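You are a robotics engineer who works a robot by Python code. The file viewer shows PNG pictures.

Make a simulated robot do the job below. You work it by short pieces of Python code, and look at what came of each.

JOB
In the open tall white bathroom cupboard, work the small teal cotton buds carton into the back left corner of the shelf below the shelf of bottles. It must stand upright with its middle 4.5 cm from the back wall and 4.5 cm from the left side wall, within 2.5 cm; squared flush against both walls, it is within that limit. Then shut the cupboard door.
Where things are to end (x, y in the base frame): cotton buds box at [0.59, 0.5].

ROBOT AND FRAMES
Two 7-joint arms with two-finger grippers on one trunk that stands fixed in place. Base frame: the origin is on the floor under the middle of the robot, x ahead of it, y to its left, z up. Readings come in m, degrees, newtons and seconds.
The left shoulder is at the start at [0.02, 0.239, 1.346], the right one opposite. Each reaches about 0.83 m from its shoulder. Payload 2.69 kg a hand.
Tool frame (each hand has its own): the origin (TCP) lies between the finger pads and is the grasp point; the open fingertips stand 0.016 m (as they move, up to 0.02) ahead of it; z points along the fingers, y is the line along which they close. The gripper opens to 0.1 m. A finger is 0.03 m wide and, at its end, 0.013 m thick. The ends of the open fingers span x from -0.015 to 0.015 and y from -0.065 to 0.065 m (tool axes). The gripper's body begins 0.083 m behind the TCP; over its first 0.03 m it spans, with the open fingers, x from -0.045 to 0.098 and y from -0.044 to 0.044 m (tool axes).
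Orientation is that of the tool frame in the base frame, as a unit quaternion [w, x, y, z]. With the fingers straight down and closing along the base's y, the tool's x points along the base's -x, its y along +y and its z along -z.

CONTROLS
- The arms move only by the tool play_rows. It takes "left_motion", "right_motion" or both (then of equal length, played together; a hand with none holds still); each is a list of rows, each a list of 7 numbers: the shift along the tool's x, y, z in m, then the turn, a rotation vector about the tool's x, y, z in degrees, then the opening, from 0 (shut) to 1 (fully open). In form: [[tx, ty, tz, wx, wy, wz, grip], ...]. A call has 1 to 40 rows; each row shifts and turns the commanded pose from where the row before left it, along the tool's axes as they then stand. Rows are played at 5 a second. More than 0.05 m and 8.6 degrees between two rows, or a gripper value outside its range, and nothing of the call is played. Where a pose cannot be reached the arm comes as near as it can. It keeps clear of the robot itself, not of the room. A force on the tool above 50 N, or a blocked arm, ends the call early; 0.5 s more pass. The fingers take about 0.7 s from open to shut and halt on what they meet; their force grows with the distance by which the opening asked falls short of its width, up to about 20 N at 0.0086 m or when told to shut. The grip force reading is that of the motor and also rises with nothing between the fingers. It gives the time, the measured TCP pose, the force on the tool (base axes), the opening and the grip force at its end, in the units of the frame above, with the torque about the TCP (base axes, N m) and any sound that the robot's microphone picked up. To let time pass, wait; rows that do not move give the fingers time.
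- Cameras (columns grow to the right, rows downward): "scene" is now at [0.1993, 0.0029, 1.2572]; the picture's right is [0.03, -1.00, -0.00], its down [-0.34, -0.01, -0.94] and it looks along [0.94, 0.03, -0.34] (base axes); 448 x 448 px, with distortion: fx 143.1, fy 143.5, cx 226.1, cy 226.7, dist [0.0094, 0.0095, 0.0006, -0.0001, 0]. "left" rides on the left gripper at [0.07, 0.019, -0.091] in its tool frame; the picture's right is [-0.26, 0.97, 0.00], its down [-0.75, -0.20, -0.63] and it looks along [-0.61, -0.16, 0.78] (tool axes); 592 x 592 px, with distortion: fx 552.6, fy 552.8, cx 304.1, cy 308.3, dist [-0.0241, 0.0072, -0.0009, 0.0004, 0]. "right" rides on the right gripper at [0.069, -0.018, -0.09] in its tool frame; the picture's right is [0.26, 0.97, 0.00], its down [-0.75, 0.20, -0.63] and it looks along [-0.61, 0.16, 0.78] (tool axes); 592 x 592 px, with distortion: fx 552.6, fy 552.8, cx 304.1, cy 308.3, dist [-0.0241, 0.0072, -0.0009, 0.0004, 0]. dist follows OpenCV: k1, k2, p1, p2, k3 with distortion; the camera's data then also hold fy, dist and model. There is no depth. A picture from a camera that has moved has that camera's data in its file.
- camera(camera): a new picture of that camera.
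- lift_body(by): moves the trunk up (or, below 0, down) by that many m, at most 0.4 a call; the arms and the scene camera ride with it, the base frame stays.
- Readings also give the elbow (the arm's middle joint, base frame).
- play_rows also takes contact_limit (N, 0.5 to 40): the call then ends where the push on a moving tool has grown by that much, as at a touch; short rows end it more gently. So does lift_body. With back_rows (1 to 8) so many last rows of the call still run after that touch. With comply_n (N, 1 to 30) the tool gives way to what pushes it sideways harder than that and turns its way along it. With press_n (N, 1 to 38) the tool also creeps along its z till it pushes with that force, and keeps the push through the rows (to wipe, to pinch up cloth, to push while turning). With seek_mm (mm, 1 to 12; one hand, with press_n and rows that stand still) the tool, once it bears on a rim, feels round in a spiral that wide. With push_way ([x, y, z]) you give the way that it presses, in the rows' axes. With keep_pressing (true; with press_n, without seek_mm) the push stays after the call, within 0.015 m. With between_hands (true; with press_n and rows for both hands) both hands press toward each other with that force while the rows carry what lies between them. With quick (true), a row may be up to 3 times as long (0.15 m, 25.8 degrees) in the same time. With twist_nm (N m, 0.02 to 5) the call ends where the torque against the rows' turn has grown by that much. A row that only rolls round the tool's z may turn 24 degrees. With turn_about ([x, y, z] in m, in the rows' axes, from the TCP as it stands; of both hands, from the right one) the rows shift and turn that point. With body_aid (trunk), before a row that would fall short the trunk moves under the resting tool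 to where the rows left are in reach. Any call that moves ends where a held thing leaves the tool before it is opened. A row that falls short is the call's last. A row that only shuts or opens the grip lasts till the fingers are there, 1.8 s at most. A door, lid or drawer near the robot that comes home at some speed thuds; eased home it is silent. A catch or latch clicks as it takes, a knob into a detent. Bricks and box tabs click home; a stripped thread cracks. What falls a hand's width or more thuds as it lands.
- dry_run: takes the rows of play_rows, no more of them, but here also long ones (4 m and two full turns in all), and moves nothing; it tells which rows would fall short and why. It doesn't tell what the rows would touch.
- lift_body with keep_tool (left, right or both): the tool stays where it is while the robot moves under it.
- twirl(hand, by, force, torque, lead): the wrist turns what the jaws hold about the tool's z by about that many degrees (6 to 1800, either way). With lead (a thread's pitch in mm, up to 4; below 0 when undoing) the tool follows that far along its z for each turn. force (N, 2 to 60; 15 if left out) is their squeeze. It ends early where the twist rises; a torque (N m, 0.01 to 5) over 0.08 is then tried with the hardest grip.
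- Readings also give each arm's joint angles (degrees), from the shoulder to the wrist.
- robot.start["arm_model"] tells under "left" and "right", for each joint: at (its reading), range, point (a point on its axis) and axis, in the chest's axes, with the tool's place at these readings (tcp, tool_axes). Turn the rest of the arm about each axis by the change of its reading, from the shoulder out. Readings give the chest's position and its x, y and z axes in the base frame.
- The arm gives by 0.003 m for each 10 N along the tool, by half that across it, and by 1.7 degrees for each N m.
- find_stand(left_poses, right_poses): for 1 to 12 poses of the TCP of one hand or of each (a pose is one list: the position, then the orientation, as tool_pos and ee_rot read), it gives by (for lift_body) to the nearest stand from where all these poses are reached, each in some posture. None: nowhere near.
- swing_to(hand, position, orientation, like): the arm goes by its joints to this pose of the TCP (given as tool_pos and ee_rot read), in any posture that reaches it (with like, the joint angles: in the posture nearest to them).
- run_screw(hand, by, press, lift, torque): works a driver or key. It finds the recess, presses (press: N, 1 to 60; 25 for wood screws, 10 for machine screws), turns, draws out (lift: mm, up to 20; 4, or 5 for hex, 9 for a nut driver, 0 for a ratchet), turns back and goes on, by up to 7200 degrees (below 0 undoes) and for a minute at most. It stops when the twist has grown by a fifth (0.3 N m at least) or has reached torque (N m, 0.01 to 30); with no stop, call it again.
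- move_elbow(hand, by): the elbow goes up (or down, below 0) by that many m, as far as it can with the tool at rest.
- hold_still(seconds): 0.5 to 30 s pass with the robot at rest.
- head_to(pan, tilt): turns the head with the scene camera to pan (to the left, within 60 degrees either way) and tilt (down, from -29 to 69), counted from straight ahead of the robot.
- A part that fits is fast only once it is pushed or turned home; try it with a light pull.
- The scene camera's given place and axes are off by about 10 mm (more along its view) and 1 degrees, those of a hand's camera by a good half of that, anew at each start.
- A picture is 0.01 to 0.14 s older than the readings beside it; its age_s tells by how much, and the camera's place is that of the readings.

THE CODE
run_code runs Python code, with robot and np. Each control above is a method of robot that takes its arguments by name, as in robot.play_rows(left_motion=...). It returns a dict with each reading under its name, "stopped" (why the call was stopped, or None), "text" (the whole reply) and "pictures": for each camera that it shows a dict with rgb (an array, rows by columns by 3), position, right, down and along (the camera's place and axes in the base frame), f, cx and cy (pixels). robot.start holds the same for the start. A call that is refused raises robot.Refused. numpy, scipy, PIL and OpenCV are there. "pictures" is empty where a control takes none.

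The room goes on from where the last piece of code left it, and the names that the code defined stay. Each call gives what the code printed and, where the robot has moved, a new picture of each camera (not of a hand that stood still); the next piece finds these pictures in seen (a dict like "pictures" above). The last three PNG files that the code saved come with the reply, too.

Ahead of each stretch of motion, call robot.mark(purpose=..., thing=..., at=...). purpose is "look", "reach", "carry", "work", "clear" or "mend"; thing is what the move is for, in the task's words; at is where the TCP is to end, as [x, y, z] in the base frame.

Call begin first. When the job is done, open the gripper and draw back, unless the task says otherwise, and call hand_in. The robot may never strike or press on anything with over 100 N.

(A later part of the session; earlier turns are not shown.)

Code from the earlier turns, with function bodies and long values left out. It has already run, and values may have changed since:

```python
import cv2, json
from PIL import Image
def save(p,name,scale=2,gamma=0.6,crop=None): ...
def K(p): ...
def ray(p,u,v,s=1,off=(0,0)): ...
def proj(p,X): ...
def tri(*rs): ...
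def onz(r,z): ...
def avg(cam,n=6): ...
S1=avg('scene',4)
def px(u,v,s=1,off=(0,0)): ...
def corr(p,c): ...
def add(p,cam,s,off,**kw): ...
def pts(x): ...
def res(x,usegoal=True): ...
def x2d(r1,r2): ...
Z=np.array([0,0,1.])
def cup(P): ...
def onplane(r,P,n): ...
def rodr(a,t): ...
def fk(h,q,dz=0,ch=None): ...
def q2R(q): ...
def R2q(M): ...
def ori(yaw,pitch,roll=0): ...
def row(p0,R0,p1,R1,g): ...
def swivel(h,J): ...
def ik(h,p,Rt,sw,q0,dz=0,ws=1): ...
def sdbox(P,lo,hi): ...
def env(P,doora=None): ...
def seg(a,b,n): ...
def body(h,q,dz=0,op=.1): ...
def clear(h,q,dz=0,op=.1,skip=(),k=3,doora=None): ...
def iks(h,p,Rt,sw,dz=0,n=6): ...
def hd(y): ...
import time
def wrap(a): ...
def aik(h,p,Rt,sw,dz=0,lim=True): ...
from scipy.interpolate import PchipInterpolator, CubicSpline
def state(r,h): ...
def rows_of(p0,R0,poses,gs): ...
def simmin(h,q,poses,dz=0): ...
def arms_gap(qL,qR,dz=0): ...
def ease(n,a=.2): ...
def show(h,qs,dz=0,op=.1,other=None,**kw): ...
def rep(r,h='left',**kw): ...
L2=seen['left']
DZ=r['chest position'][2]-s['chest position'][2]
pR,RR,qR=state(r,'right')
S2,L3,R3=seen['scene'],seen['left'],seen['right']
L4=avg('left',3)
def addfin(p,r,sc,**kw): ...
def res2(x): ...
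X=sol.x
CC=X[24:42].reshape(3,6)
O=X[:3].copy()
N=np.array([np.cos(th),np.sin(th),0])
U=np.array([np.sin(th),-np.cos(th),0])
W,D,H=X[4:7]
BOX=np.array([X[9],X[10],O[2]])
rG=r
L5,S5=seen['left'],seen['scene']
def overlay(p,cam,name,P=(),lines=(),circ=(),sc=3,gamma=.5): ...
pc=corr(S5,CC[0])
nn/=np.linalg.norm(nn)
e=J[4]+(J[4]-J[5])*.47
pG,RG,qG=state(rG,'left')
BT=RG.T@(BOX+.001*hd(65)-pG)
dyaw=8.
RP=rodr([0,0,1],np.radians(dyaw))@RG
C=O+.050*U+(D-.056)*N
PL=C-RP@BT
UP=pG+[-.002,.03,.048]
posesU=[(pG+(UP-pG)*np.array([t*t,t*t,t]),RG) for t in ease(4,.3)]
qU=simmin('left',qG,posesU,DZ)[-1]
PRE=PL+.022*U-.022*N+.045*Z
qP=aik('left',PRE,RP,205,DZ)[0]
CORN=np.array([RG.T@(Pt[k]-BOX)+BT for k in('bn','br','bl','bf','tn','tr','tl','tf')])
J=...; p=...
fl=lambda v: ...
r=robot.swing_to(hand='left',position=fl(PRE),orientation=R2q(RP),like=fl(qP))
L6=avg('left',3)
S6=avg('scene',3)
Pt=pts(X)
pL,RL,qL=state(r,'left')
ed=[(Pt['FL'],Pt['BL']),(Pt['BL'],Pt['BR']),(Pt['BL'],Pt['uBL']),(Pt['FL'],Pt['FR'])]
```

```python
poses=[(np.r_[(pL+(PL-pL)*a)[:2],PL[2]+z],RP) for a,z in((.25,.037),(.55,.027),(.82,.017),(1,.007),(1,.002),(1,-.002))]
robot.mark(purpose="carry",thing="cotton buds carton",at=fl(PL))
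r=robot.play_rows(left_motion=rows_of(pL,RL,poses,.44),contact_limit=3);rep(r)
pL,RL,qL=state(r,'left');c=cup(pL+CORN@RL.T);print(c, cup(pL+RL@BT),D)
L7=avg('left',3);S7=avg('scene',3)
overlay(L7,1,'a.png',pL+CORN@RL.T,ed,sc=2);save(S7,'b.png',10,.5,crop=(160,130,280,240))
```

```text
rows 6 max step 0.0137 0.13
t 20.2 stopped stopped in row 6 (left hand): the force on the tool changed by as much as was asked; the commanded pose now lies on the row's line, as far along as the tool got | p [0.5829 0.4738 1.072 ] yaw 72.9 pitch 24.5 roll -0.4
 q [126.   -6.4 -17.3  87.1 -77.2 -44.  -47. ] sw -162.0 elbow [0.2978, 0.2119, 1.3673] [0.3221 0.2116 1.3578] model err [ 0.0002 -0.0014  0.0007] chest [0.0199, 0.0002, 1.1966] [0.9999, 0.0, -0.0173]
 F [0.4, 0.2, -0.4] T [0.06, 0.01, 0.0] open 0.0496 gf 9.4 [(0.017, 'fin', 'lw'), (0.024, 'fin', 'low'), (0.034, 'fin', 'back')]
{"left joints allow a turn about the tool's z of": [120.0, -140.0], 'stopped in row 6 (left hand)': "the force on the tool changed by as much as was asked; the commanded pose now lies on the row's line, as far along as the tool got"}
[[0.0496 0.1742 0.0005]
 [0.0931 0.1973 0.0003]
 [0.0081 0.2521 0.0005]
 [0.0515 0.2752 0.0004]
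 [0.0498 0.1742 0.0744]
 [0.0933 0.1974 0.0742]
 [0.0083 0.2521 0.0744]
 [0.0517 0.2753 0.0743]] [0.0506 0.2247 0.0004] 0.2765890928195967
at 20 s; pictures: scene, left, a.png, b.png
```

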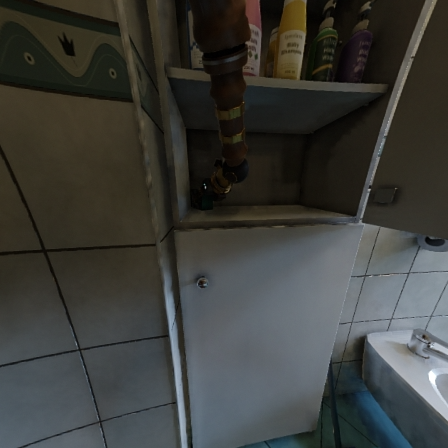

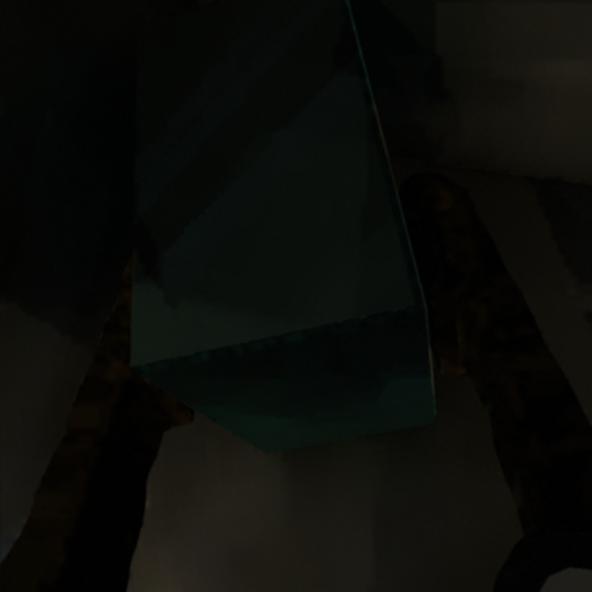

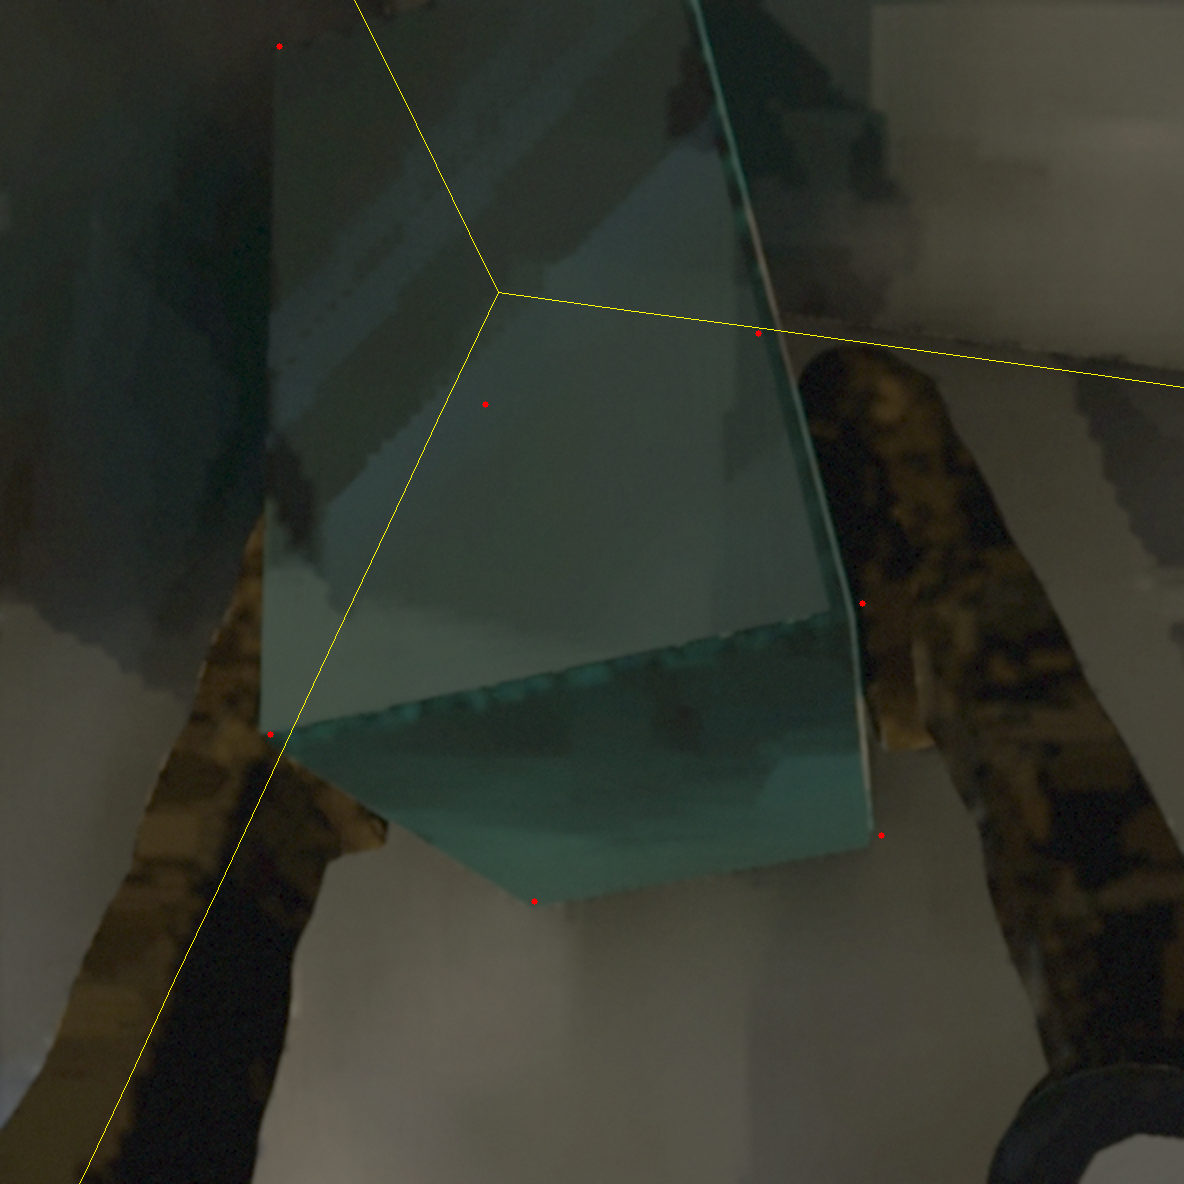

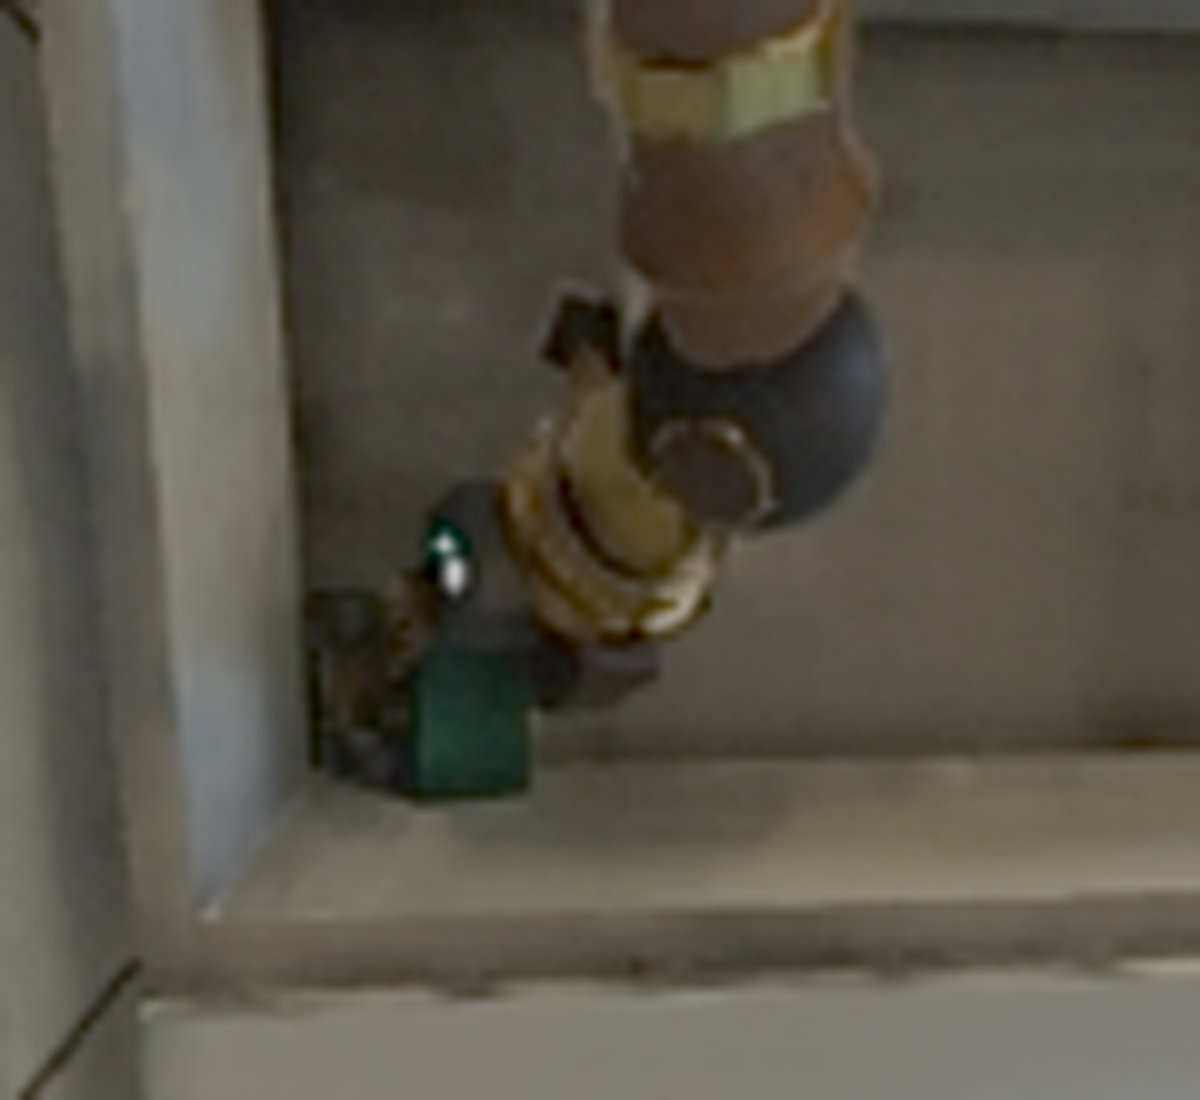

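```python
BK=pL-.085*hd(73)+.025*Z
poses=[(pL,RL)]+[(pL+(BK-pL)*t,RL) for t in ease(6,.3)]
robot.mark(purpose="clear",thing="cotton buds carton",at=fl(BK))
r=robot.play_rows(left_motion=rows_of(pL,RL,poses,.64));rep(r)
BOXF=pL+CORN@RL.T
L8=avg('left',3);S8=avg('scene',3)
overlay(L8,1,'a.png',BOXF,ed,sc=2,gamma=.45);save(S8,'b.png',10,.5,crop=(160,130,280,240))
L2c=corr(L2,CC[1])
print('scene cam in L2',proj(L2c,corr(S1,CC[0])['position']))
for uv in [(42,0),(22,55),(3,115),(0,172),(0,250)]:
    print(uv,[onz(ray(L2c,*uv),z) for z in (1.4,1.3,1.26,1.15,1.0)])
save(np.hstack([L2['rgb'][:220,:260],L3['rgb'][:220,:260]]),'c.png',3,.45)
```

```text
rows 7 max step 0.021 0.0
t 22.4 stopped None | p [0.5552 0.3897 1.0956] yaw 72.9 pitch 24.6 roll -0.5
 q [134.1 -12.   -7.1  95.3 -74.3 -52.7 -45.3] sw -167.0 elbow [0.2675, 0.1747, 1.3965] [0.2935 0.1754 1.3925] model err [ 0.0025 -0.0003  0.0017] chest [0.0202, -0.0003, 1.198] [0.9999, 0.0, -0.0173]
 F [-0.2, -0.2, 0.0] T [-0.01, 0.0, -0.03] open 0.0635 gf 0.1 [(0.049, 'fin', 'low'), (0.051, 'fin', 'lw'), (0.063, 'gb', 'low')]
{"left joints allow a turn about the tool's z of": [120.0, -50.0]}
scene cam in L2 [[-51.9261  99.0209]]
(42, 0) [array([0.2774, 0.1574, 1.4   ]), array([0.234, 0.139, 1.3  ]), array([0.2167, 0.1317, 1.26  ]), array([0.1689, 0.1115, 1.15  ]), array([0.1039, 0.0839, 1.    ])]
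(22, 55) [array([0.2767, 0.1418, 1.4   ]), array([0.2329, 0.1137, 1.3   ]), array([0.2153, 0.1025, 1.26  ]), array([0.1671, 0.0717, 1.15  ]), array([0.1014, 0.0297, 1.    ])]
(3, 115) [array([0.2765, 0.1235, 1.4   ]), array([0.2326, 0.0843, 1.3   ]), array([0.215 , 0.0686, 1.26  ]), array([0.1667, 0.0254, 1.15  ]), array([ 0.1008, -0.0335,  1.    ])]
(0, 172) [array([0.2804, 0.1068, 1.4   ]), array([0.2389, 0.0573, 1.3   ]), array([0.2223, 0.0375, 1.26  ]), array([ 0.1765, -0.0169,  1.15  ]), array([ 0.1142, -0.0912,  1.    ])]
(0, 250) [array([0.2875, 0.082 , 1.4   ]), array([0.2502, 0.0173, 1.3   ]), array([ 0.2354, -0.0086,  1.26  ]), array([ 0.1944, -0.0799,  1.15  ]), array([ 0.1386, -0.177 ,  1.    ])]
at 22 s; pictures: scene, left, a.png, b.png, c.png
```

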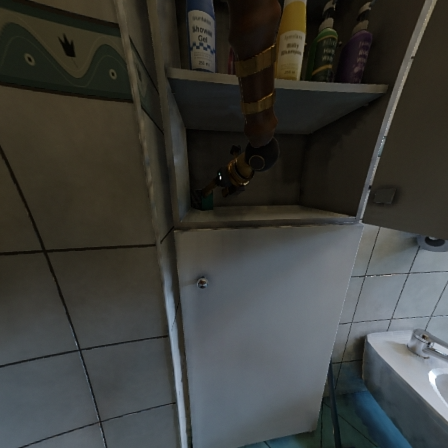

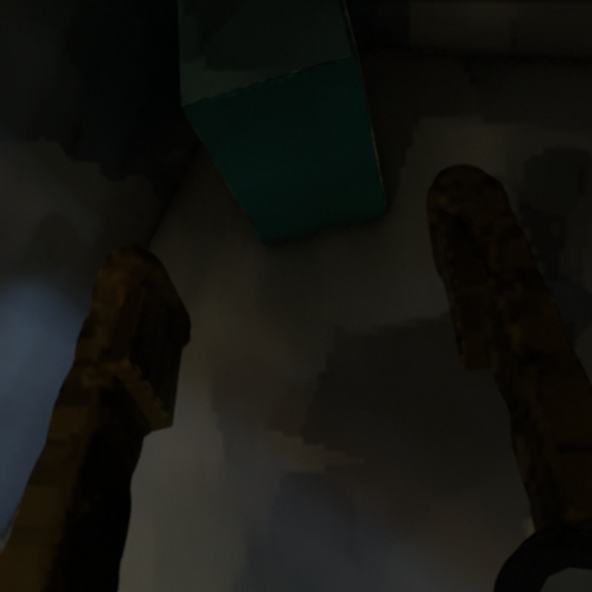

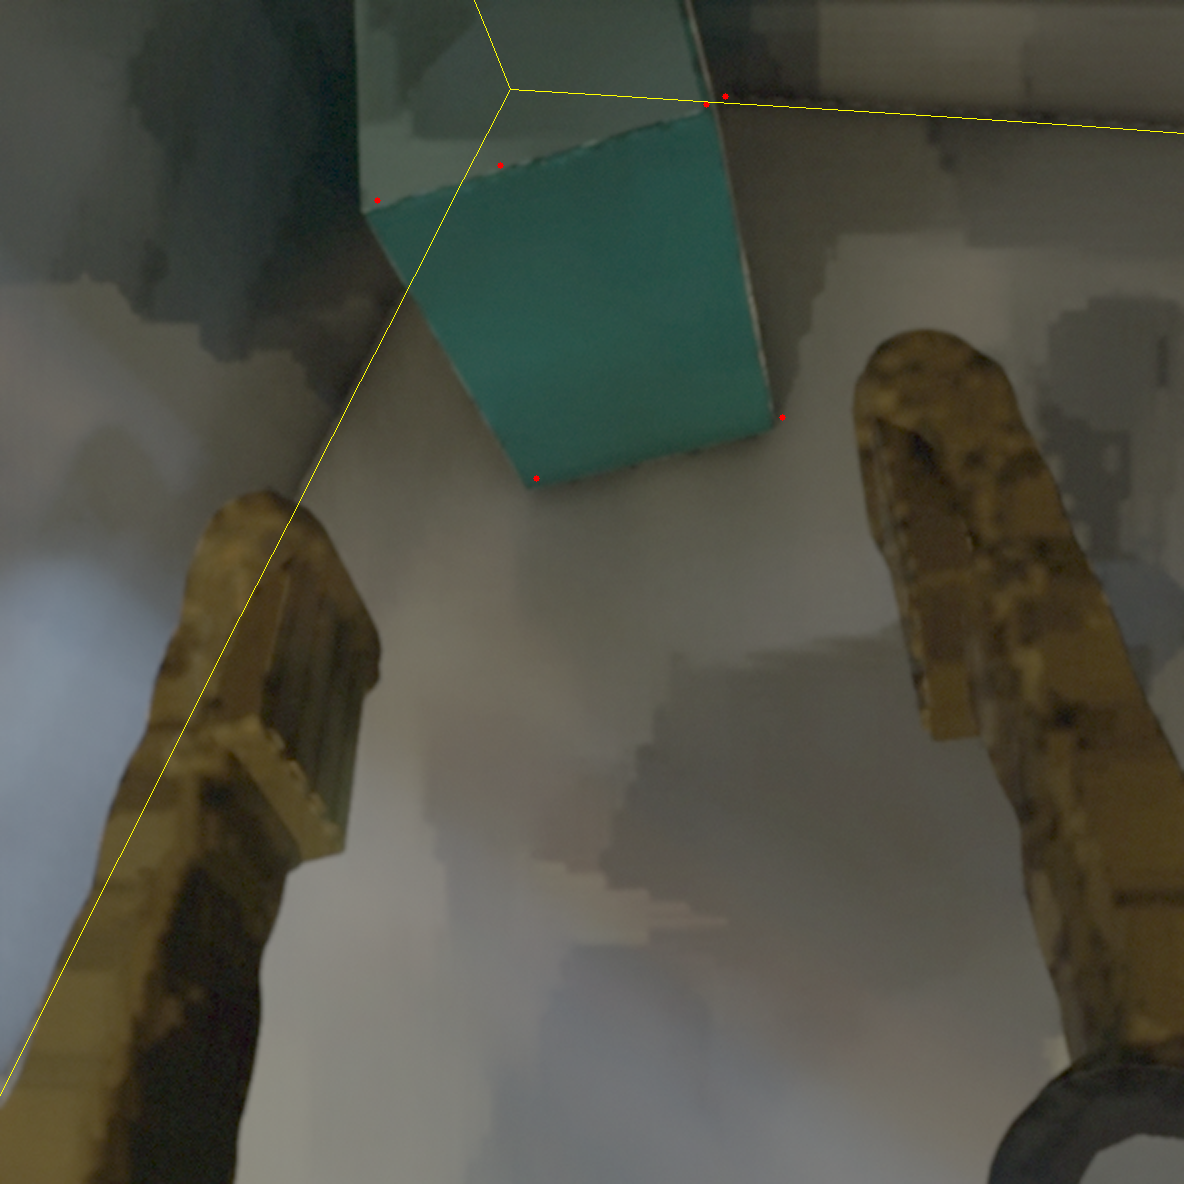

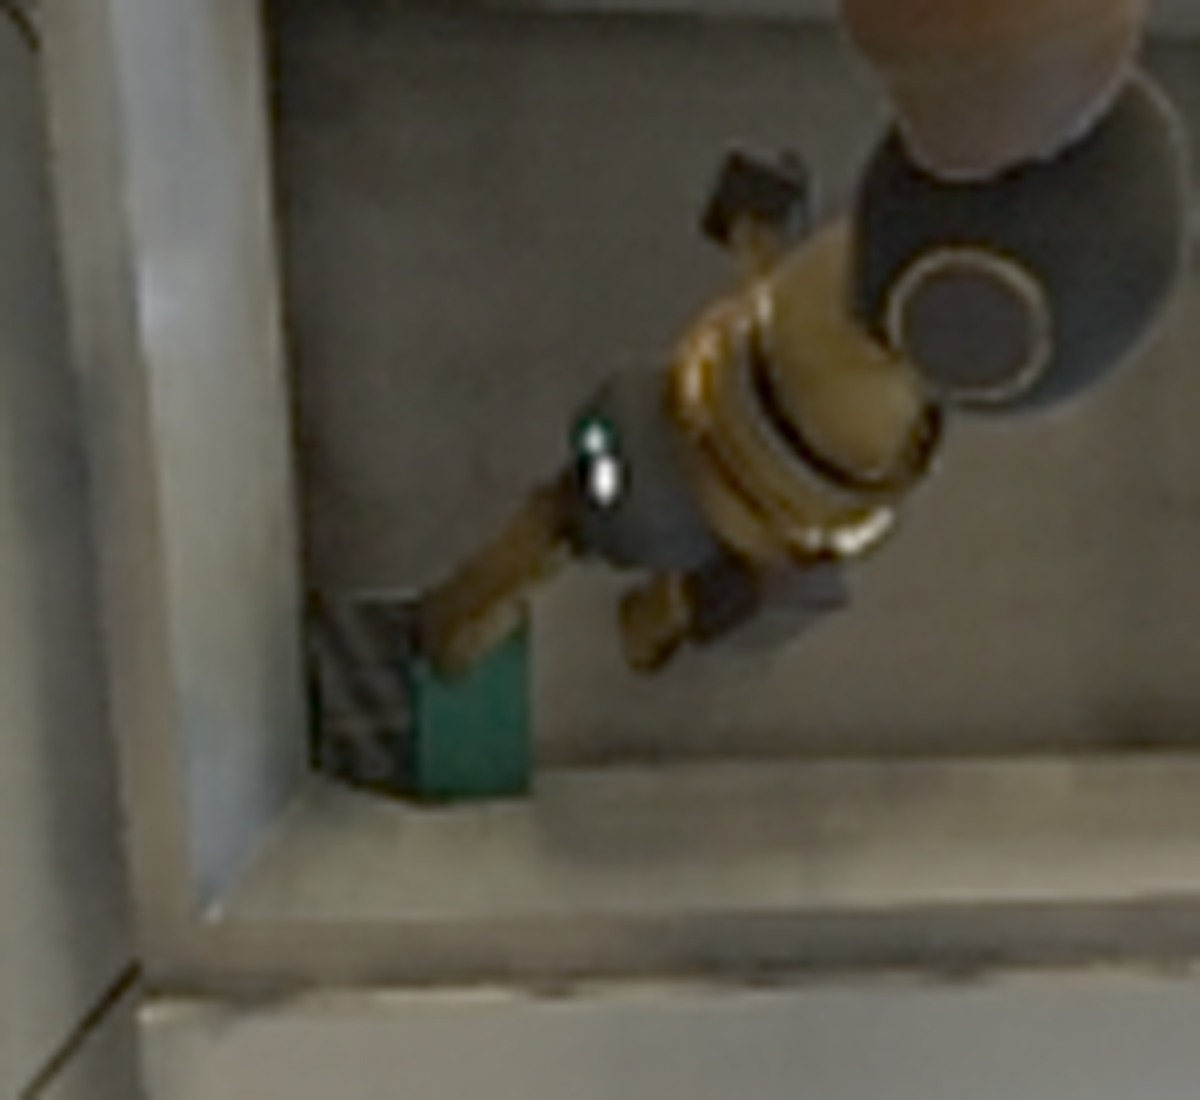

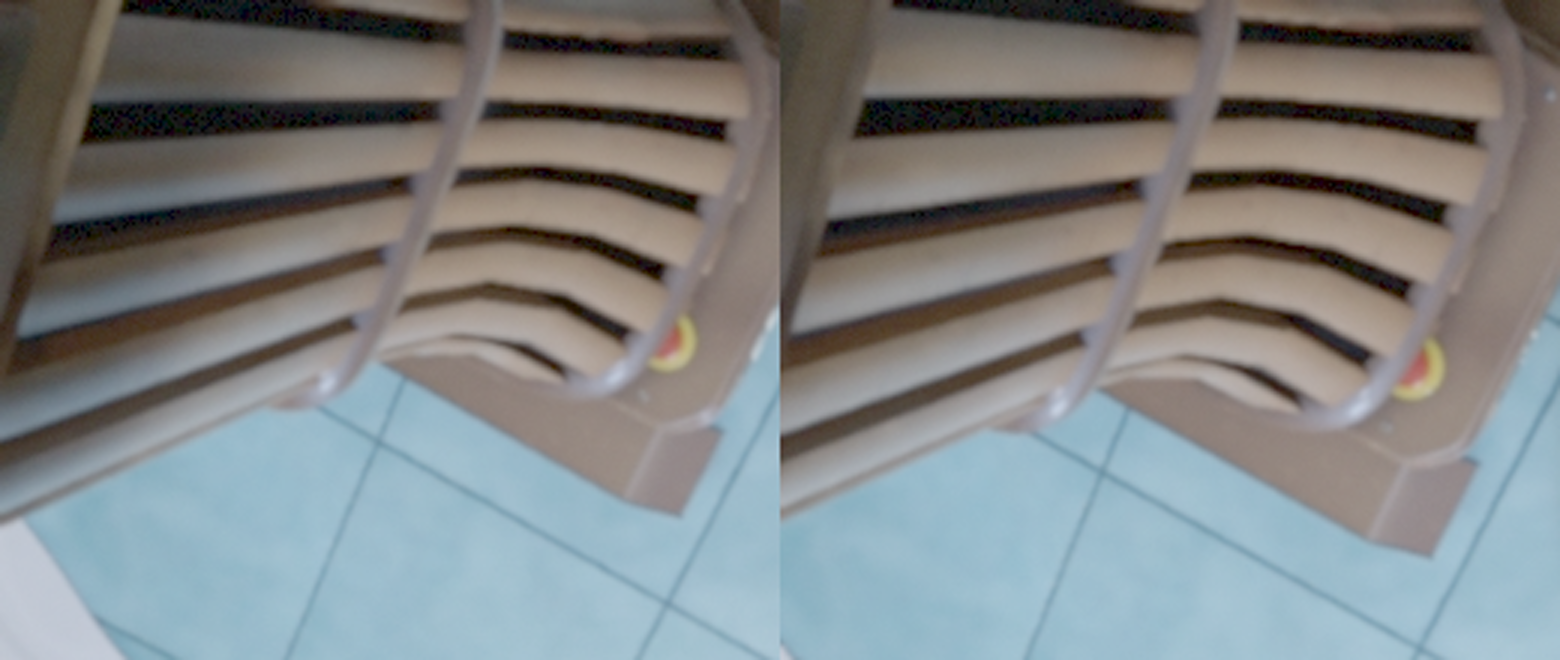

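```python
env0=env
PIV=np.array([.751,-.008,0])
def env(P,doora=None):
    e=env0(P,doora);e['knob']=np.linalg.norm(P-X[15:18],axis=1)-.02;e['base']=sdbox(P,[-.36,-.26,0],[.36,.26,.37]);return e
def bodygap(h,q):
    return round(min((sdbox(P[3:] if b=='upper' else P,[-.15,-.16,0],[.18,.16,1.28])-rad).min() for b,(P,rad) in body(h,q,DZ).items()),3)
def sweepgap(q):
    return round(min((np.maximum(np.linalg.norm((P-PIV)[:,:2],axis=1)-.54,1.01-P[:,2])-rad).min() for P,rad in body('left',q,DZ).values()),3)
pL,RL,qL=state(r,'left');pR,RR,qR=state(r,'right')
OUT=np.array([.425,.195,1.03])
sp=CubicSpline([0,.55,1],[pL,[.48,.265,1.085],OUT],bc_type='natural')
posesO=[(sp(t),ori(73-8*t,24.6+48*t**1.15)) for t in ease(10,.22)]
rwO=rows_of(pL,RL,posesO,.64);qs=simmin('left',qL,posesO,DZ);show('left',qs,DZ,.064,other=qR)
qPark=np.array([28,9,-5,48,-10,25,-100.])
print(fk('left',qPark,DZ)[2],sweepgap(qPark))
qq=np.linspace(qs[-1],qPark,11);show('left',qq,DZ,.064);print([bodygap('left',q) for q in qq])
```

```text
rows 10 max step 0.0355 6.93
[0.551 0.383 1.096] [135. -12.  -6.  97. -74. -52. -44.] -167 pitch 25 roll 0 [(0.047, 'fin', 'low'), (0.051, 'fin', 'lw')] 0.182
[0.539 0.361 1.097] [139. -13.  -3. 100. -72. -52. -45.] -169 pitch 29 roll 0 [(0.047, 'fin', 'low'), (0.058, 'fin', 'lw')] 0.176
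[0.521 0.33  1.096] [143. -12.   2. 104. -68. -52. -48.] -172 pitch 34 roll 0 [(0.047, 'fin', 'low'), (0.067, 'fin', 'lw')] 0.168
[0.504 0.301 1.094] [147. -10.   7. 107. -64. -51. -50.] -175 pitch 40 roll 0 [(0.044, 'fin', 'low'), (0.074, 'gb', 'up')] 0.16
[0.486 0.275 1.088] [149.  -8.  11. 110. -61. -51. -52.] -179 pitch 46 roll 0 [(0.038, 'fin', 'low'), (0.078, 'gb', 'up')] 0.154
[0.47  0.251 1.078] [151.  -5.  15. 112. -58. -50. -53.] 177 pitch 53 roll 0 [(0.028, 'fin', 'low'), (0.09, 'gb', 'lw')] 0.15
[0.454 0.23  1.064] [151.  -2.  18. 114. -55. -48. -54.] 173 pitch 59 roll 0 [(0.028, 'fin', 'low'), (0.092, 'gb', 'lw')] 0.151
[0.439 0.211 1.047] [150.   1.  20. 116. -54. -45. -55.] 169 pitch 66 roll 0 [(0.028, 'fin', 'low'), (0.091, 'upper', 'tile')] 0.157
[0.428 0.199 1.034] [149.   4.  22. 117. -53. -43. -56.] 166 pitch 71 roll 0 [(0.044, 'fin', 'low'), (0.078, 'upper', 'tile')] 0.163
[0.425 0.195 1.03 ] [148.   4.  22. 118. -52. -43. -56.] 165 pitch 73 roll 0 [(0.049, 'fin', 'low'), (0.074, 'upper', 'tile')] 0.165
[[0.0427 0.1699 1.1964]
 [0.0427 0.239  1.1964]
 [0.0861 0.254  1.1113]
 [0.1609 0.2918 0.8997]
 [0.1539 0.3096 0.8019]
 [0.0802 0.3437 0.6165]
 [0.0834 0.3496 0.5619]] 0.077
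[0.425 0.195 1.03 ] [148.   4.  22. 118. -52. -43. -56.] 165 pitch 73 roll 0 [(0.049, 'fin', 'low'), (0.074, 'upper', 'tile')] 
[0.442 0.185 0.961] [136.   5.  19. 111. -48. -36. -60.] 163 pitch 81 roll -1 [(0.03, 'gb', 'low'), (0.044, 'upper', 'tile')] 
[0.45  0.182 0.888] [124.   5.  17. 104. -44. -29. -65.] 163 pitch 87 roll -2 [(-0.031, 'gb', 'low'), (0.034, 'upper', 'tile')] 
[0.449 0.188 0.811] [112.   6.  14.  97. -40. -22. -69.] 163 pitch 87 roll -2 [(-0.041, 'gb', 'low'), (0.021, 'fore', 'low')] 
[0.435 0.201 0.732] [100.   6.  11.  90. -35. -16. -74.] 166 pitch 85 roll -2 [(-0.045, 'gb', 'low'), (0.007, 'gb', 'knob')] 
[0.407 0.222 0.655] [ 88.   7.   9.  83. -31.  -9. -78.] 169 pitch 85 roll -2 [(-0.04, 'gb', 'low'), (0.009, 'fore', 'knob')] 
[0.365 0.248 0.584] [ 76.   7.   6.  76. -27.  -2. -82.] 174 pitch 86 roll -2 [(-0.026, 'gb', 'low'), (-0.005, 'fore', 'knob')] 
[0.31  0.278 0.521] [ 64.   8.   3.  69. -23.   5. -87.] -179 pitch 88 roll -1 [(-0.021, 'gb', 'tile'), (0.01, 'gb', 'low')] 
[0.244 0.309 0.471] [ 52.   8.   0.  62. -18.  11. -91.] -167 pitch 89 roll 0 [(-0.031, 'gb', 'tile'), (0.029, 'upper', 'tile')] 
[0.171 0.339 0.434] [ 40.   9.  -2.  55. -14.  18. -96.] -147 pitch 86 roll 1 [(0.004, 'gb', 'tile'), (0.063, 'upper', 'tile')] 
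[0.092 0.365 0.413] [  28.    9.   -5.   48.  -10.   25. -100.] -109 pitch 83 roll 1 [(0.046, 'gb', 'tile'), (0.081, 'fin', 'base')] 
[np.float64(0.044), np.float64(0.042), np.float64(0.043), np.float64(0.045), np.float64(0.046), np.float64(0.048), np.float64(0.05), np.float64(0.052), np.float64(0.053), np.float64(0.055), np.float64(0.057)]
at 22 s; pictures: none, as the robot has not moved
```

```python
L3c=corr(L3,CC[1])
print('estop',tri(ray(L2c,224,114),ray(L3c,213.5,123)),'fender',tri(ray(L2c,208,165),ray(L3c,195,180)),'ring',tri(ray(L2c,110,128),ray(L3c,92,137)))
from scipy.optimize import minimize
def allc(h,q,op=.064):
    b=body(h,q,DZ,op);P=np.vstack([v[0] for v in b.values()]);rad=np.concatenate([np.full(len(v[0]),v[1]) for v in b.values()])
    c=min((d-rad).min() for d in env(P).values());g=(sdbox(P[4:],[-.15,-.16,0],[.18,.16,1.28])-rad[4:]).min()
    return min(c,g+.005)
def plan(x):
    qa=aik('left',x[:3]/300,ori(x[3],x[4]),168,DZ)
    if not qa: return None
    return np.linspace(qa[0],x[5:],13)
def cost(x):
    qq=plan(x)
    if qq is None: return 10
    c=np.array([allc('left',q) for q in qq]+[sweepgap(qq[-1])])
    return (np.maximum(0,.06-c)**2).sum()*1e3+2e-6*((qq[0]-qL)**2).sum()+5e-7*((qq[-1]-qq[0])**2).sum()+max(0,25-x[8])*.1+max(0,x[10]+15)*.1
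t=time.time()
o=minimize(cost,np.r_[np.array([.39,.17,1.])*300,45,78,33,5,0,40,-50,-25,-90],method='Powell',options=dict(maxfev=2500,xtol=.3))
print(time.time()-t,o.fun,o.x[:3]/300,o.x[3:]);qq=plan(o.x);show('left',qq,DZ,.064);print([float(bodygap('left',q)) for q in qq],sweepgap(qq[-1]))
```

```text
estop (array([ 0.2126, -0.0848,  0.1629]), [0.0001, 0.0001]) fender (array([ 0.2392, -0.1883,  0.258 ]), [0.0001, 0.0001]) ring (array([-0.0883, -0.3409, -0.1009]), [0.0015, 0.0015])
0.03543806076049805 10 [0.1727 0.17   1.    ] [ 45.  78.  33.   5.   0.  40. -50. -25. -90.]
Traceback (most recent call last):
  File "code27", line 20, in <module>
    print(time.time()-t,o.fun,o.x[:3]/300,o.x[3:]);qq=plan(o.x);show('left',qq,DZ,.064);print([float(bodygap('left',q)) for q in qq],sweepgap(qq[-1]))
                                                                ~~~~^^^^^^^^^^^^^^^^^^^
  File "code12", line 3, in show
    for q in qs:
             ^^
TypeError: 'NoneType' object is not iterable
at 22 s; pictures: none, as the robot has not moved
```

```python
def env(P,doora=None):
    e=env0(P,doora);e['knob']=np.linalg.norm(P-X[15:18],axis=1)-.02;e['base']=sdbox(P,[-.34,-.25,0],[.34,.25,.32]);return e
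def cost2(x):
    return 1e3 if plan(x) is None else cost(x)
t=time.time()
o=minimize(cost2,np.r_[np.array([.39,.17,1.])*300,45,78,33,5,0,40,-50,-25,-90],method='BFGS',options=dict(maxiter=60,eps=.05))
print(time.time()-t,o.fun,o.x[:3]/300,o.x[3:]);qq=plan(o.x);show('left',qq,DZ,.064);print([float(bodygap('left',q)) for q in qq],sweepgap(qq[-1]))
```

```text
7.28845739364624 3.3676313132673465 [0.3266 0.1352 1.0253] [ 39.342   73.1743  25.335    6.5654   6.8875  42.3133 -46.8267 -23.5611 -87.1161]
[0.327 0.135 1.025] [157.  -1.  34. 138. -64. -32. -51.] 168 pitch 73 roll 0 [(0.127, 'gb', 'tile'), (0.13, 'upper', 'tile')] 
[0.349 0.12  0.987] [146.  -0.  32. 130. -62. -31. -54.] 163 pitch 80 roll -1 [(0.093, 'upper', 'tile'), (0.096, 'fore', 'tile')] 
[0.368 0.112 0.94 ] [135.   0.  29. 122. -61. -31. -57.] 159 pitch 85 roll -2 [(0.071, 'upper', 'tile'), (0.074, 'fore', 'tile')] 
[0.379 0.111 0.885] [124.   1.  27. 114. -60. -30. -60.] 156 pitch 86 roll -4 [(0.062, 'upper', 'tile'), (0.065, 'fore', 'tile')] 
[0.38  0.118 0.825] [113.   2.  25. 106. -58. -29. -63.] 154 pitch 83 roll -7 [(0.058, 'upper', 'tile'), (0.061, 'gb', 'low')] 
[0.37  0.131 0.76 ] [102.   2.  23.  98. -57. -28. -66.] 153 pitch 78 roll -10 [(0.051, 'gb', 'low'), (0.053, 'upper', 'tile')] 
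[0.346 0.15  0.694] [ 91.   3.  20.  90. -55. -28. -69.] 153 pitch 74 roll -14 [(0.048, 'gb', 'low'), (0.049, 'upper', 'tile')] 
[0.309 0.174 0.63 ] [ 80.   4.  18.  82. -54. -27. -72.] 154 pitch 71 roll -18 [(0.046, 'upper', 'tile'), (0.052, 'fore', 'tile')] 
[0.259 0.202 0.572] [ 69.   4.  16.  74. -52. -26. -75.] 156 pitch 67 roll -22 [(0.039, 'gb', 'tile'), (0.04, 'upper', 'tile')] 
[0.198 0.233 0.522] [ 58.   5.  14.  66. -51. -26. -78.] 160 pitch 63 roll -26 [(0.039, 'upper', 'tile'), (0.041, 'gb', 'tile')] 
[0.127 0.265 0.482] [ 47.   5.  11.  58. -50. -25. -81.] 166 pitch 59 roll -30 [(0.056, 'upper', 'tile'), (0.059, 'fore', 'tile')] 
[0.049 0.298 0.455] [ 36.   6.   9.  50. -48. -24. -84.] 178 pitch 55 roll -34 [(0.088, 'upper', 'tile'), (0.091, 'fore', 'tile')] 
[-0.033  0.329  0.44 ] [ 25.   7.   7.  42. -47. -24. -87.] -147 pitch 51 roll -38 [(0.093, 'fin', 'base'), (0.125, 'upper', 'tile')] 
[0.035, 0.031, 0.029, 0.031, 0.033, 0.035, 0.037, 0.038, 0.04, 0.041, 0.031, 0.046, 0.048] 0.08
at 22 s; pictures: none, as the robot has not moved
```

```python
def path(way,n,a=.15,wr=.04/7.5):
    way=np.array(way,float);d=np.diff(way,axis=0)
    sl=np.r_[0,np.cumsum(np.maximum(np.linalg.norm(d[:,:3],axis=1),wr*np.linalg.norm(d[:,3:],axis=1)))];sp=CubicSpline(sl/sl[-1],way,bc_type='natural')
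    return [(v[:3],ori(*v[3:])) for v in sp(ease(n,a))]
posesO=path([[*pL,72.9,24.6],[.48,.26,1.088,62,42],[.405,.155,.99,42,62],[.365,.135,.75,12,72],[.33,.175,.455,-10,68]],23)
rwO=rows_of(pL,RL,posesO,.64);qs=simmin('left',qL,posesO,DZ);show('left',qs,DZ,.064,other=qR);print([float(bodygap('left',q)) for q in qs],sweepgap(qs[-1]))
print(robot.dry_run(left_motion=rwO)['text'])
```

```text
rows 23 max step 0.0455 7.85
[0.552 0.384 1.096] [135. -12.  -6.  97. -74. -52. -44.] -167 pitch 25 roll 0 [(0.048, 'fin', 'low'), (0.051, 'fin', 'lw')] 0.183
[0.543 0.367 1.097] [138. -13.  -4. 100. -73. -51. -45.] -168 pitch 27 roll 0 [(0.048, 'fin', 'low'), (0.056, 'fin', 'lw')] 0.177
[0.527 0.339 1.099] [142. -14.  -0. 104. -71. -50. -45.] -169 pitch 31 roll 0 [(0.049, 'fin', 'low'), (0.065, 'fin', 'lw')] 0.168
[0.505 0.301 1.097] [147. -14.   6. 110. -69. -49. -46.] -172 pitch 36 roll 0 [(0.047, 'fin', 'low'), (0.074, 'gb', 'up')] 0.154
[0.483 0.265 1.09 ] [151. -13.  11. 114. -67. -47. -47.] -175 pitch 41 roll 0 [(0.039, 'fin', 'low'), (0.087, 'fin', 'lw')] 0.143
[0.461 0.23  1.074] [153. -12.  16. 119. -66. -44. -47.] -177 pitch 47 roll 0 [(0.032, 'fin', 'low'), (0.105, 'fin', 'lw')] 0.137
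[0.439 0.199 1.05 ] [154. -12.  20. 123. -67. -39. -46.] -180 pitch 53 roll 0 [(0.046, 'fin', 'low'), (0.126, 'gb', 'lw')] 0.139
[0.419 0.173 1.02 ] [152. -13.  23. 126. -71. -33. -43.] 179 pitch 58 roll 0 [(0.08, 'fin', 'low'), (0.131, 'gb', 'low')] 0.147
[0.403 0.152 0.984] [149. -16.  23. 128. -77. -26. -38.] -180 pitch 63 roll 0 [(0.105, 'fin', 'low'), (0.109, 'gb', 'low')] 0.153
[0.39  0.139 0.945] [145. -22.  20. 129. -91. -17. -26.] -175 pitch 66 roll 0 [(0.091, 'gb', 'low'), (0.117, 'fin', 'knob')] 0.14
[0.382 0.132 0.904] [ 136.  -20.   19.  128. -113.  -20.  -10.] 180 pitch 69 roll 0 [(0.088, 'gb', 'low'), (0.11, 'fin', 'knob')] 0.142
[0.375 0.129 0.86 ] [ 126.  -16.   19.  126. -126.  -27.   -7.] 172 pitch 70 roll 0 [(0.089, 'gb', 'low'), (0.112, 'fin', 'knob')] 0.156
[0.371 0.13  0.815] [ 116.  -13.   18.  123. -135.  -31.   -6.] 168 pitch 71 roll 0 [(0.089, 'gb', 'low'), (0.107, 'gb', 'knob')] 0.16
[0.367 0.133 0.77 ] [ 107.  -12.   15.  118. -143.  -34.   -7.] 165 pitch 72 roll 0 [(0.087, 'gb', 'low'), (0.095, 'gb', 'knob')] 0.178
[0.363 0.138 0.725] [  99.  -11.   13.  113. -150.  -36.   -8.] 164 pitch 72 roll 0 [(0.087, 'gb', 'low'), (0.096, 'gb', 'knob')] 0.203
[0.358 0.143 0.681] [  90.  -10.   10.  106. -155.  -37.   -9.] 164 pitch 72 roll 0 [(0.087, 'gb', 'low'), (0.1, 'gb', 'knob')] 0.234
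[0.353 0.148 0.637] [  83.   -9.    8.   99. -160.  -37.  -10.] 164 pitch 71 roll 0 [(0.088, 'gb', 'low'), (0.101, 'upper', 'tile')] 0.269
[0.348 0.154 0.595] [  75.   -8.    6.   90. -164.  -37.  -11.] 164 pitch 71 roll 0 [(0.089, 'gb', 'low'), (0.097, 'upper', 'tile')] 0.306
[0.341 0.167 0.552] [  66.   -5.    7.   80. -164.  -36.  -15.] 162 pitch 71 roll -1 [(0.086, 'gb', 'low'), (0.086, 'upper', 'tile')] 0.347
[0.333 0.18  0.509] [  58.   -3.    8.   69. -164.  -33.  -19.] 160 pitch 70 roll -1 [(0.077, 'upper', 'tile'), (0.08, 'fore', 'tile')] 0.382
[0.327 0.189 0.478] [  51.   -3.    7.   58. -164.  -30.  -18.] 161 pitch 70 roll -1 [(0.081, 'gb', 'low'), (0.084, 'upper', 'tile')] 0.387
[0.325 0.193 0.46 ] [  46.   -4.    4.   50. -164.  -27.  -14.] 165 pitch 69 roll -1 [(0.08, 'gb', 'low'), (0.094, 'fin', 'tile')] 0.386
[0.326 0.195 0.454] [  45.   -6.   -2.   47. -164.  -25.   -8.] 171 pitch 69 roll -1 [(0.079, 'gb', 'low'), (0.092, 'fin', 'tile')] 0.385
[0.006, 0.004, 0.003, 0.005, 0.008, 0.01, 0.011, 0.007, -0.002, -0.019, -0.017, -0.016, -0.002, 0.002, 0.006, 0.008, 0.011, 0.014, 0.02, 0.023, 0.024, 0.018, 0.011] -0.005
left hand would fall short: row 20, 21, 22 (row 20: joint 5 at its end (1 is at the shoulder); short by 0.03 m and 2.0 degrees; another posture of the arm reaches the last pose; with body_aid the robot looks for a place from which the rows are in reach)
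at 22 s; pictures: scene
```

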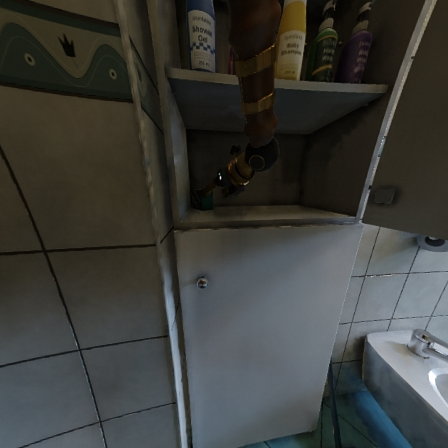

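```python
print('tile corner at floor',cup(onz(ray(corr(L4,CC[1]),520,1022,2),0.)),cup(onz(ray(corr(L4,CC[1]),225,950,2),0.)))
tc=tri(ray(corr(S1,CC[0]),207,535,3),ray(corr(S6,CC[0]),87,175,3));tc2=tri(ray(corr(S1,CC[0]),394,538,3),ray(corr(S6,CC[0]),337,220,3));print(tc,cup(tc[0]),cup(tc2[0]))
def plan3(x,n=22):
    Q=np.vstack([qL,x.reshape(-1,7)]);return CubicSpline([0,.2,.4,.7,1],Q,bc_type='natural')(np.linspace(0,1,n+1)[1:])
def cost3(x,x0):
    qq=plan3(x,16);c=np.array([allc('left',q) for q in qq]+[sweepgap(qq[-1])])
    sw=np.array([wrap(swivel('left',fk('left',q)[2])-175) for q in qq[3:-2]])
    return (np.maximum(0,.06-c)**2).sum()*1e3+4e-4*((x-x0)**2).sum()+1e-3*(sw**2).sum()
sols=[]
for q7 in ([-45,-20,10,20],[-62,-85,-110,-110]):
    x0=np.c_[[[150,-8,12,113,-62,-48],[146,-5,18,125,-60,-32],[90,-4,10,100,-80,-25],[31,4,0,40,-95,-20]],q7].astype(float).ravel()
    o=minimize(cost3,x0,args=(x0,),method='BFGS',options=dict(maxiter=25,eps=.05));sols.append(o.x);print(o.fun)
    qq=plan3(o.x,14);show('left',qq,DZ,.064);print([float(bodygap('left',q)) for q in qq],sweepgap(qq[-1]))
```

```text
tile corner at floor [-0.0391 -0.0698 -1.0272] [-0.4259 -0.0682 -1.0272]
(array([0.2348, 0.4357, 1.2745]), [0.0002, 0.0002]) [-0.1578 -0.0682  0.2473] [-0.0625 -0.0673  0.2476]
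2.9436037887956887
[0.519 0.339 1.099] [145.  -5.   4. 104. -68. -53. -48.] -178 pitch 39 roll 2 [(0.047, 'fin', 'low'), (0.059, 'fin', 'lw')] 
[0.483 0.278 1.111] [154.   0.  14. 112. -63. -52. -49.] 173 pitch 51 roll 6 [(0.05, 'gb', 'up'), (0.055, 'fin', 'low')] 
[0.449 0.223 1.114] [160.   4.  22. 119. -60. -48. -45.] 168 pitch 59 roll 11 [(0.067, 'gb', 'up'), (0.079, 'fin', 'low')] 
[0.421 0.182 1.096] [161.   6.  25. 125. -58. -41. -38.] 166 pitch 66 roll 15 [(0.087, 'gb', 'tile'), (0.088, 'fin', 'low')] 
[0.399 0.157 1.057] [157.   6.  26. 129. -58. -33. -27.] 165 pitch 72 roll 15 [(0.09, 'fin', 'low'), (0.091, 'gb', 'tile')] 
[0.381 0.146 1.001] [149.   5.  25. 129. -59. -26. -15.] 163 pitch 80 roll 10 [(0.076, 'upper', 'tile'), (0.079, 'fore', 'tile')] 
[0.361 0.151 0.927] [136.   3.  22. 126. -61. -23.  -4.] 162 pitch 88 roll 1 [(0.051, 'upper', 'tile'), (0.054, 'fore', 'tile')] 
[0.331 0.169 0.839] [120.   2.  18. 120. -64. -21.   6.] 162 pitch 81 roll -6 [(0.052, 'upper', 'tile'), (0.055, 'fore', 'tile')] 
[0.288 0.198 0.745] [102.   1.  13. 110. -67. -21.  14.] 163 pitch 72 roll -10 [(0.049, 'gb', 'tile'), (0.054, 'upper', 'tile')] 
[0.238 0.234 0.655] [ 85.   1.   9.  99. -72. -22.  20.] 165 pitch 66 roll -10 [(0.053, 'upper', 'tile'), (0.056, 'gb', 'tile')] 
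[0.189 0.275 0.576] [ 69.   2.   5.  86. -77. -22.  23.] 171 pitch 62 roll -9 [(0.048, 'upper', 'tile'), (0.051, 'fore', 'tile')] 
[0.144 0.32  0.51 ] [ 54.   3.   2.  71. -82. -21.  23.] -180 pitch 60 roll -7 [(0.048, 'upper', 'tile'), (0.051, 'fore', 'tile')] 
[0.103 0.366 0.459] [ 40.   4.  -1.  56. -88. -21.  23.] -162 pitch 60 roll -6 [(0.067, 'gb', 'tile'), (0.078, 'upper', 'tile')] 
[0.062 0.408 0.425] [ 26.   6.  -4.  40. -93. -21.  22.] -129 pitch 59 roll -5 [(0.066, 'gb', 'tile'), (0.084, 'fin', 'tile')] 
[0.023, 0.038, 0.048, 0.052, 0.05, 0.044, 0.038, 0.036, 0.034, 0.028, 0.037, 0.04, 0.045, 0.05] 0.077
2.466577461336108
[0.525 0.343 1.1  ] [144.  -6.   3. 103. -69. -52. -51.] -177 pitch 38 roll 1 [(0.05, 'fin', 'low'), (0.061, 'fin', 'lw')] 
[0.493 0.286 1.109] [153.  -1.  12. 110. -63. -51. -57.] 175 pitch 49 roll 1 [(0.055, 'gb', 'up'), (0.057, 'fin', 'low')] 
[0.459 0.236 1.106] [158.   2.  19. 117. -60. -47. -64.] 170 pitch 58 roll 1 [(0.062, 'fin', 'low'), (0.069, 'gb', 'up')] 
[0.425 0.202 1.081] [158.   4.  22. 124. -57. -41. -72.] 168 pitch 66 roll -1 [(0.072, 'fin', 'low'), (0.102, 'fore', 'tile')] 
[0.394 0.184 1.037] [155.   4.  23. 128. -57. -34. -80.] 166 pitch 73 roll -4 [(0.085, 'fin', 'low'), (0.095, 'fore', 'tile')] 
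[0.366 0.181 0.977] [146.   4.  21. 129. -60. -29. -88.] 165 pitch 80 roll -7 [(0.066, 'gb', 'low'), (0.069, 'upper', 'tile')] 
[0.338 0.191 0.905] [133.   3.  18. 127. -64. -26. -96.] 164 pitch 80 roll -10 [(0.047, 'gb', 'low'), (0.051, 'upper', 'tile')] 
[0.303 0.212 0.822] [ 117.    2.   14.  121.  -70.  -24. -103.] 165 pitch 74 roll -11 [(0.05, 'gb', 'knob'), (0.055, 'upper', 'tile')] 
[0.26  0.239 0.736] [ 100.    1.    9.  113.  -76.  -23. -109.] 167 pitch 67 roll -11 [(0.056, 'upper', 'tile'), (0.06, 'gb', 'knob')] 
[0.213 0.266 0.653] [  83.    1.    6.  102.  -82.  -23. -112.] 170 pitch 62 roll -9 [(0.055, 'upper', 'tile'), (0.064, 'fore', 'tile')] 
[0.172 0.291 0.578] [  68.    2.    4.   88.  -86.  -22. -114.] 173 pitch 61 roll -9 [(0.048, 'upper', 'tile'), (0.051, 'fore', 'tile')] 
[0.137 0.319 0.512] [  54.    3.    2.   74.  -90.  -21. -114.] 180 pitch 61 roll -10 [(0.047, 'upper', 'tile'), (0.05, 'fore', 'tile')] 
[0.105 0.353 0.459] [  41.    5.    2.   58.  -93.  -20. -112.] -167 pitch 62 roll -13 [(0.068, 'gb', 'tile'), (0.072, 'upper', 'tile')] 
[0.075 0.393 0.424] [  29.    8.    2.   42.  -96.  -19. -111.] -143 pitch 62 roll -17 [(0.066, 'gb', 'tile'), (0.086, 'fin', 'tile')] 
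[0.021, 0.035, 0.044, 0.048, 0.047, 0.041, 0.036, 0.035, 0.033, 0.034, 0.037, 0.041, 0.046, 0.052] 0.069
at 22 s; pictures: none, as the robot has not moved
```

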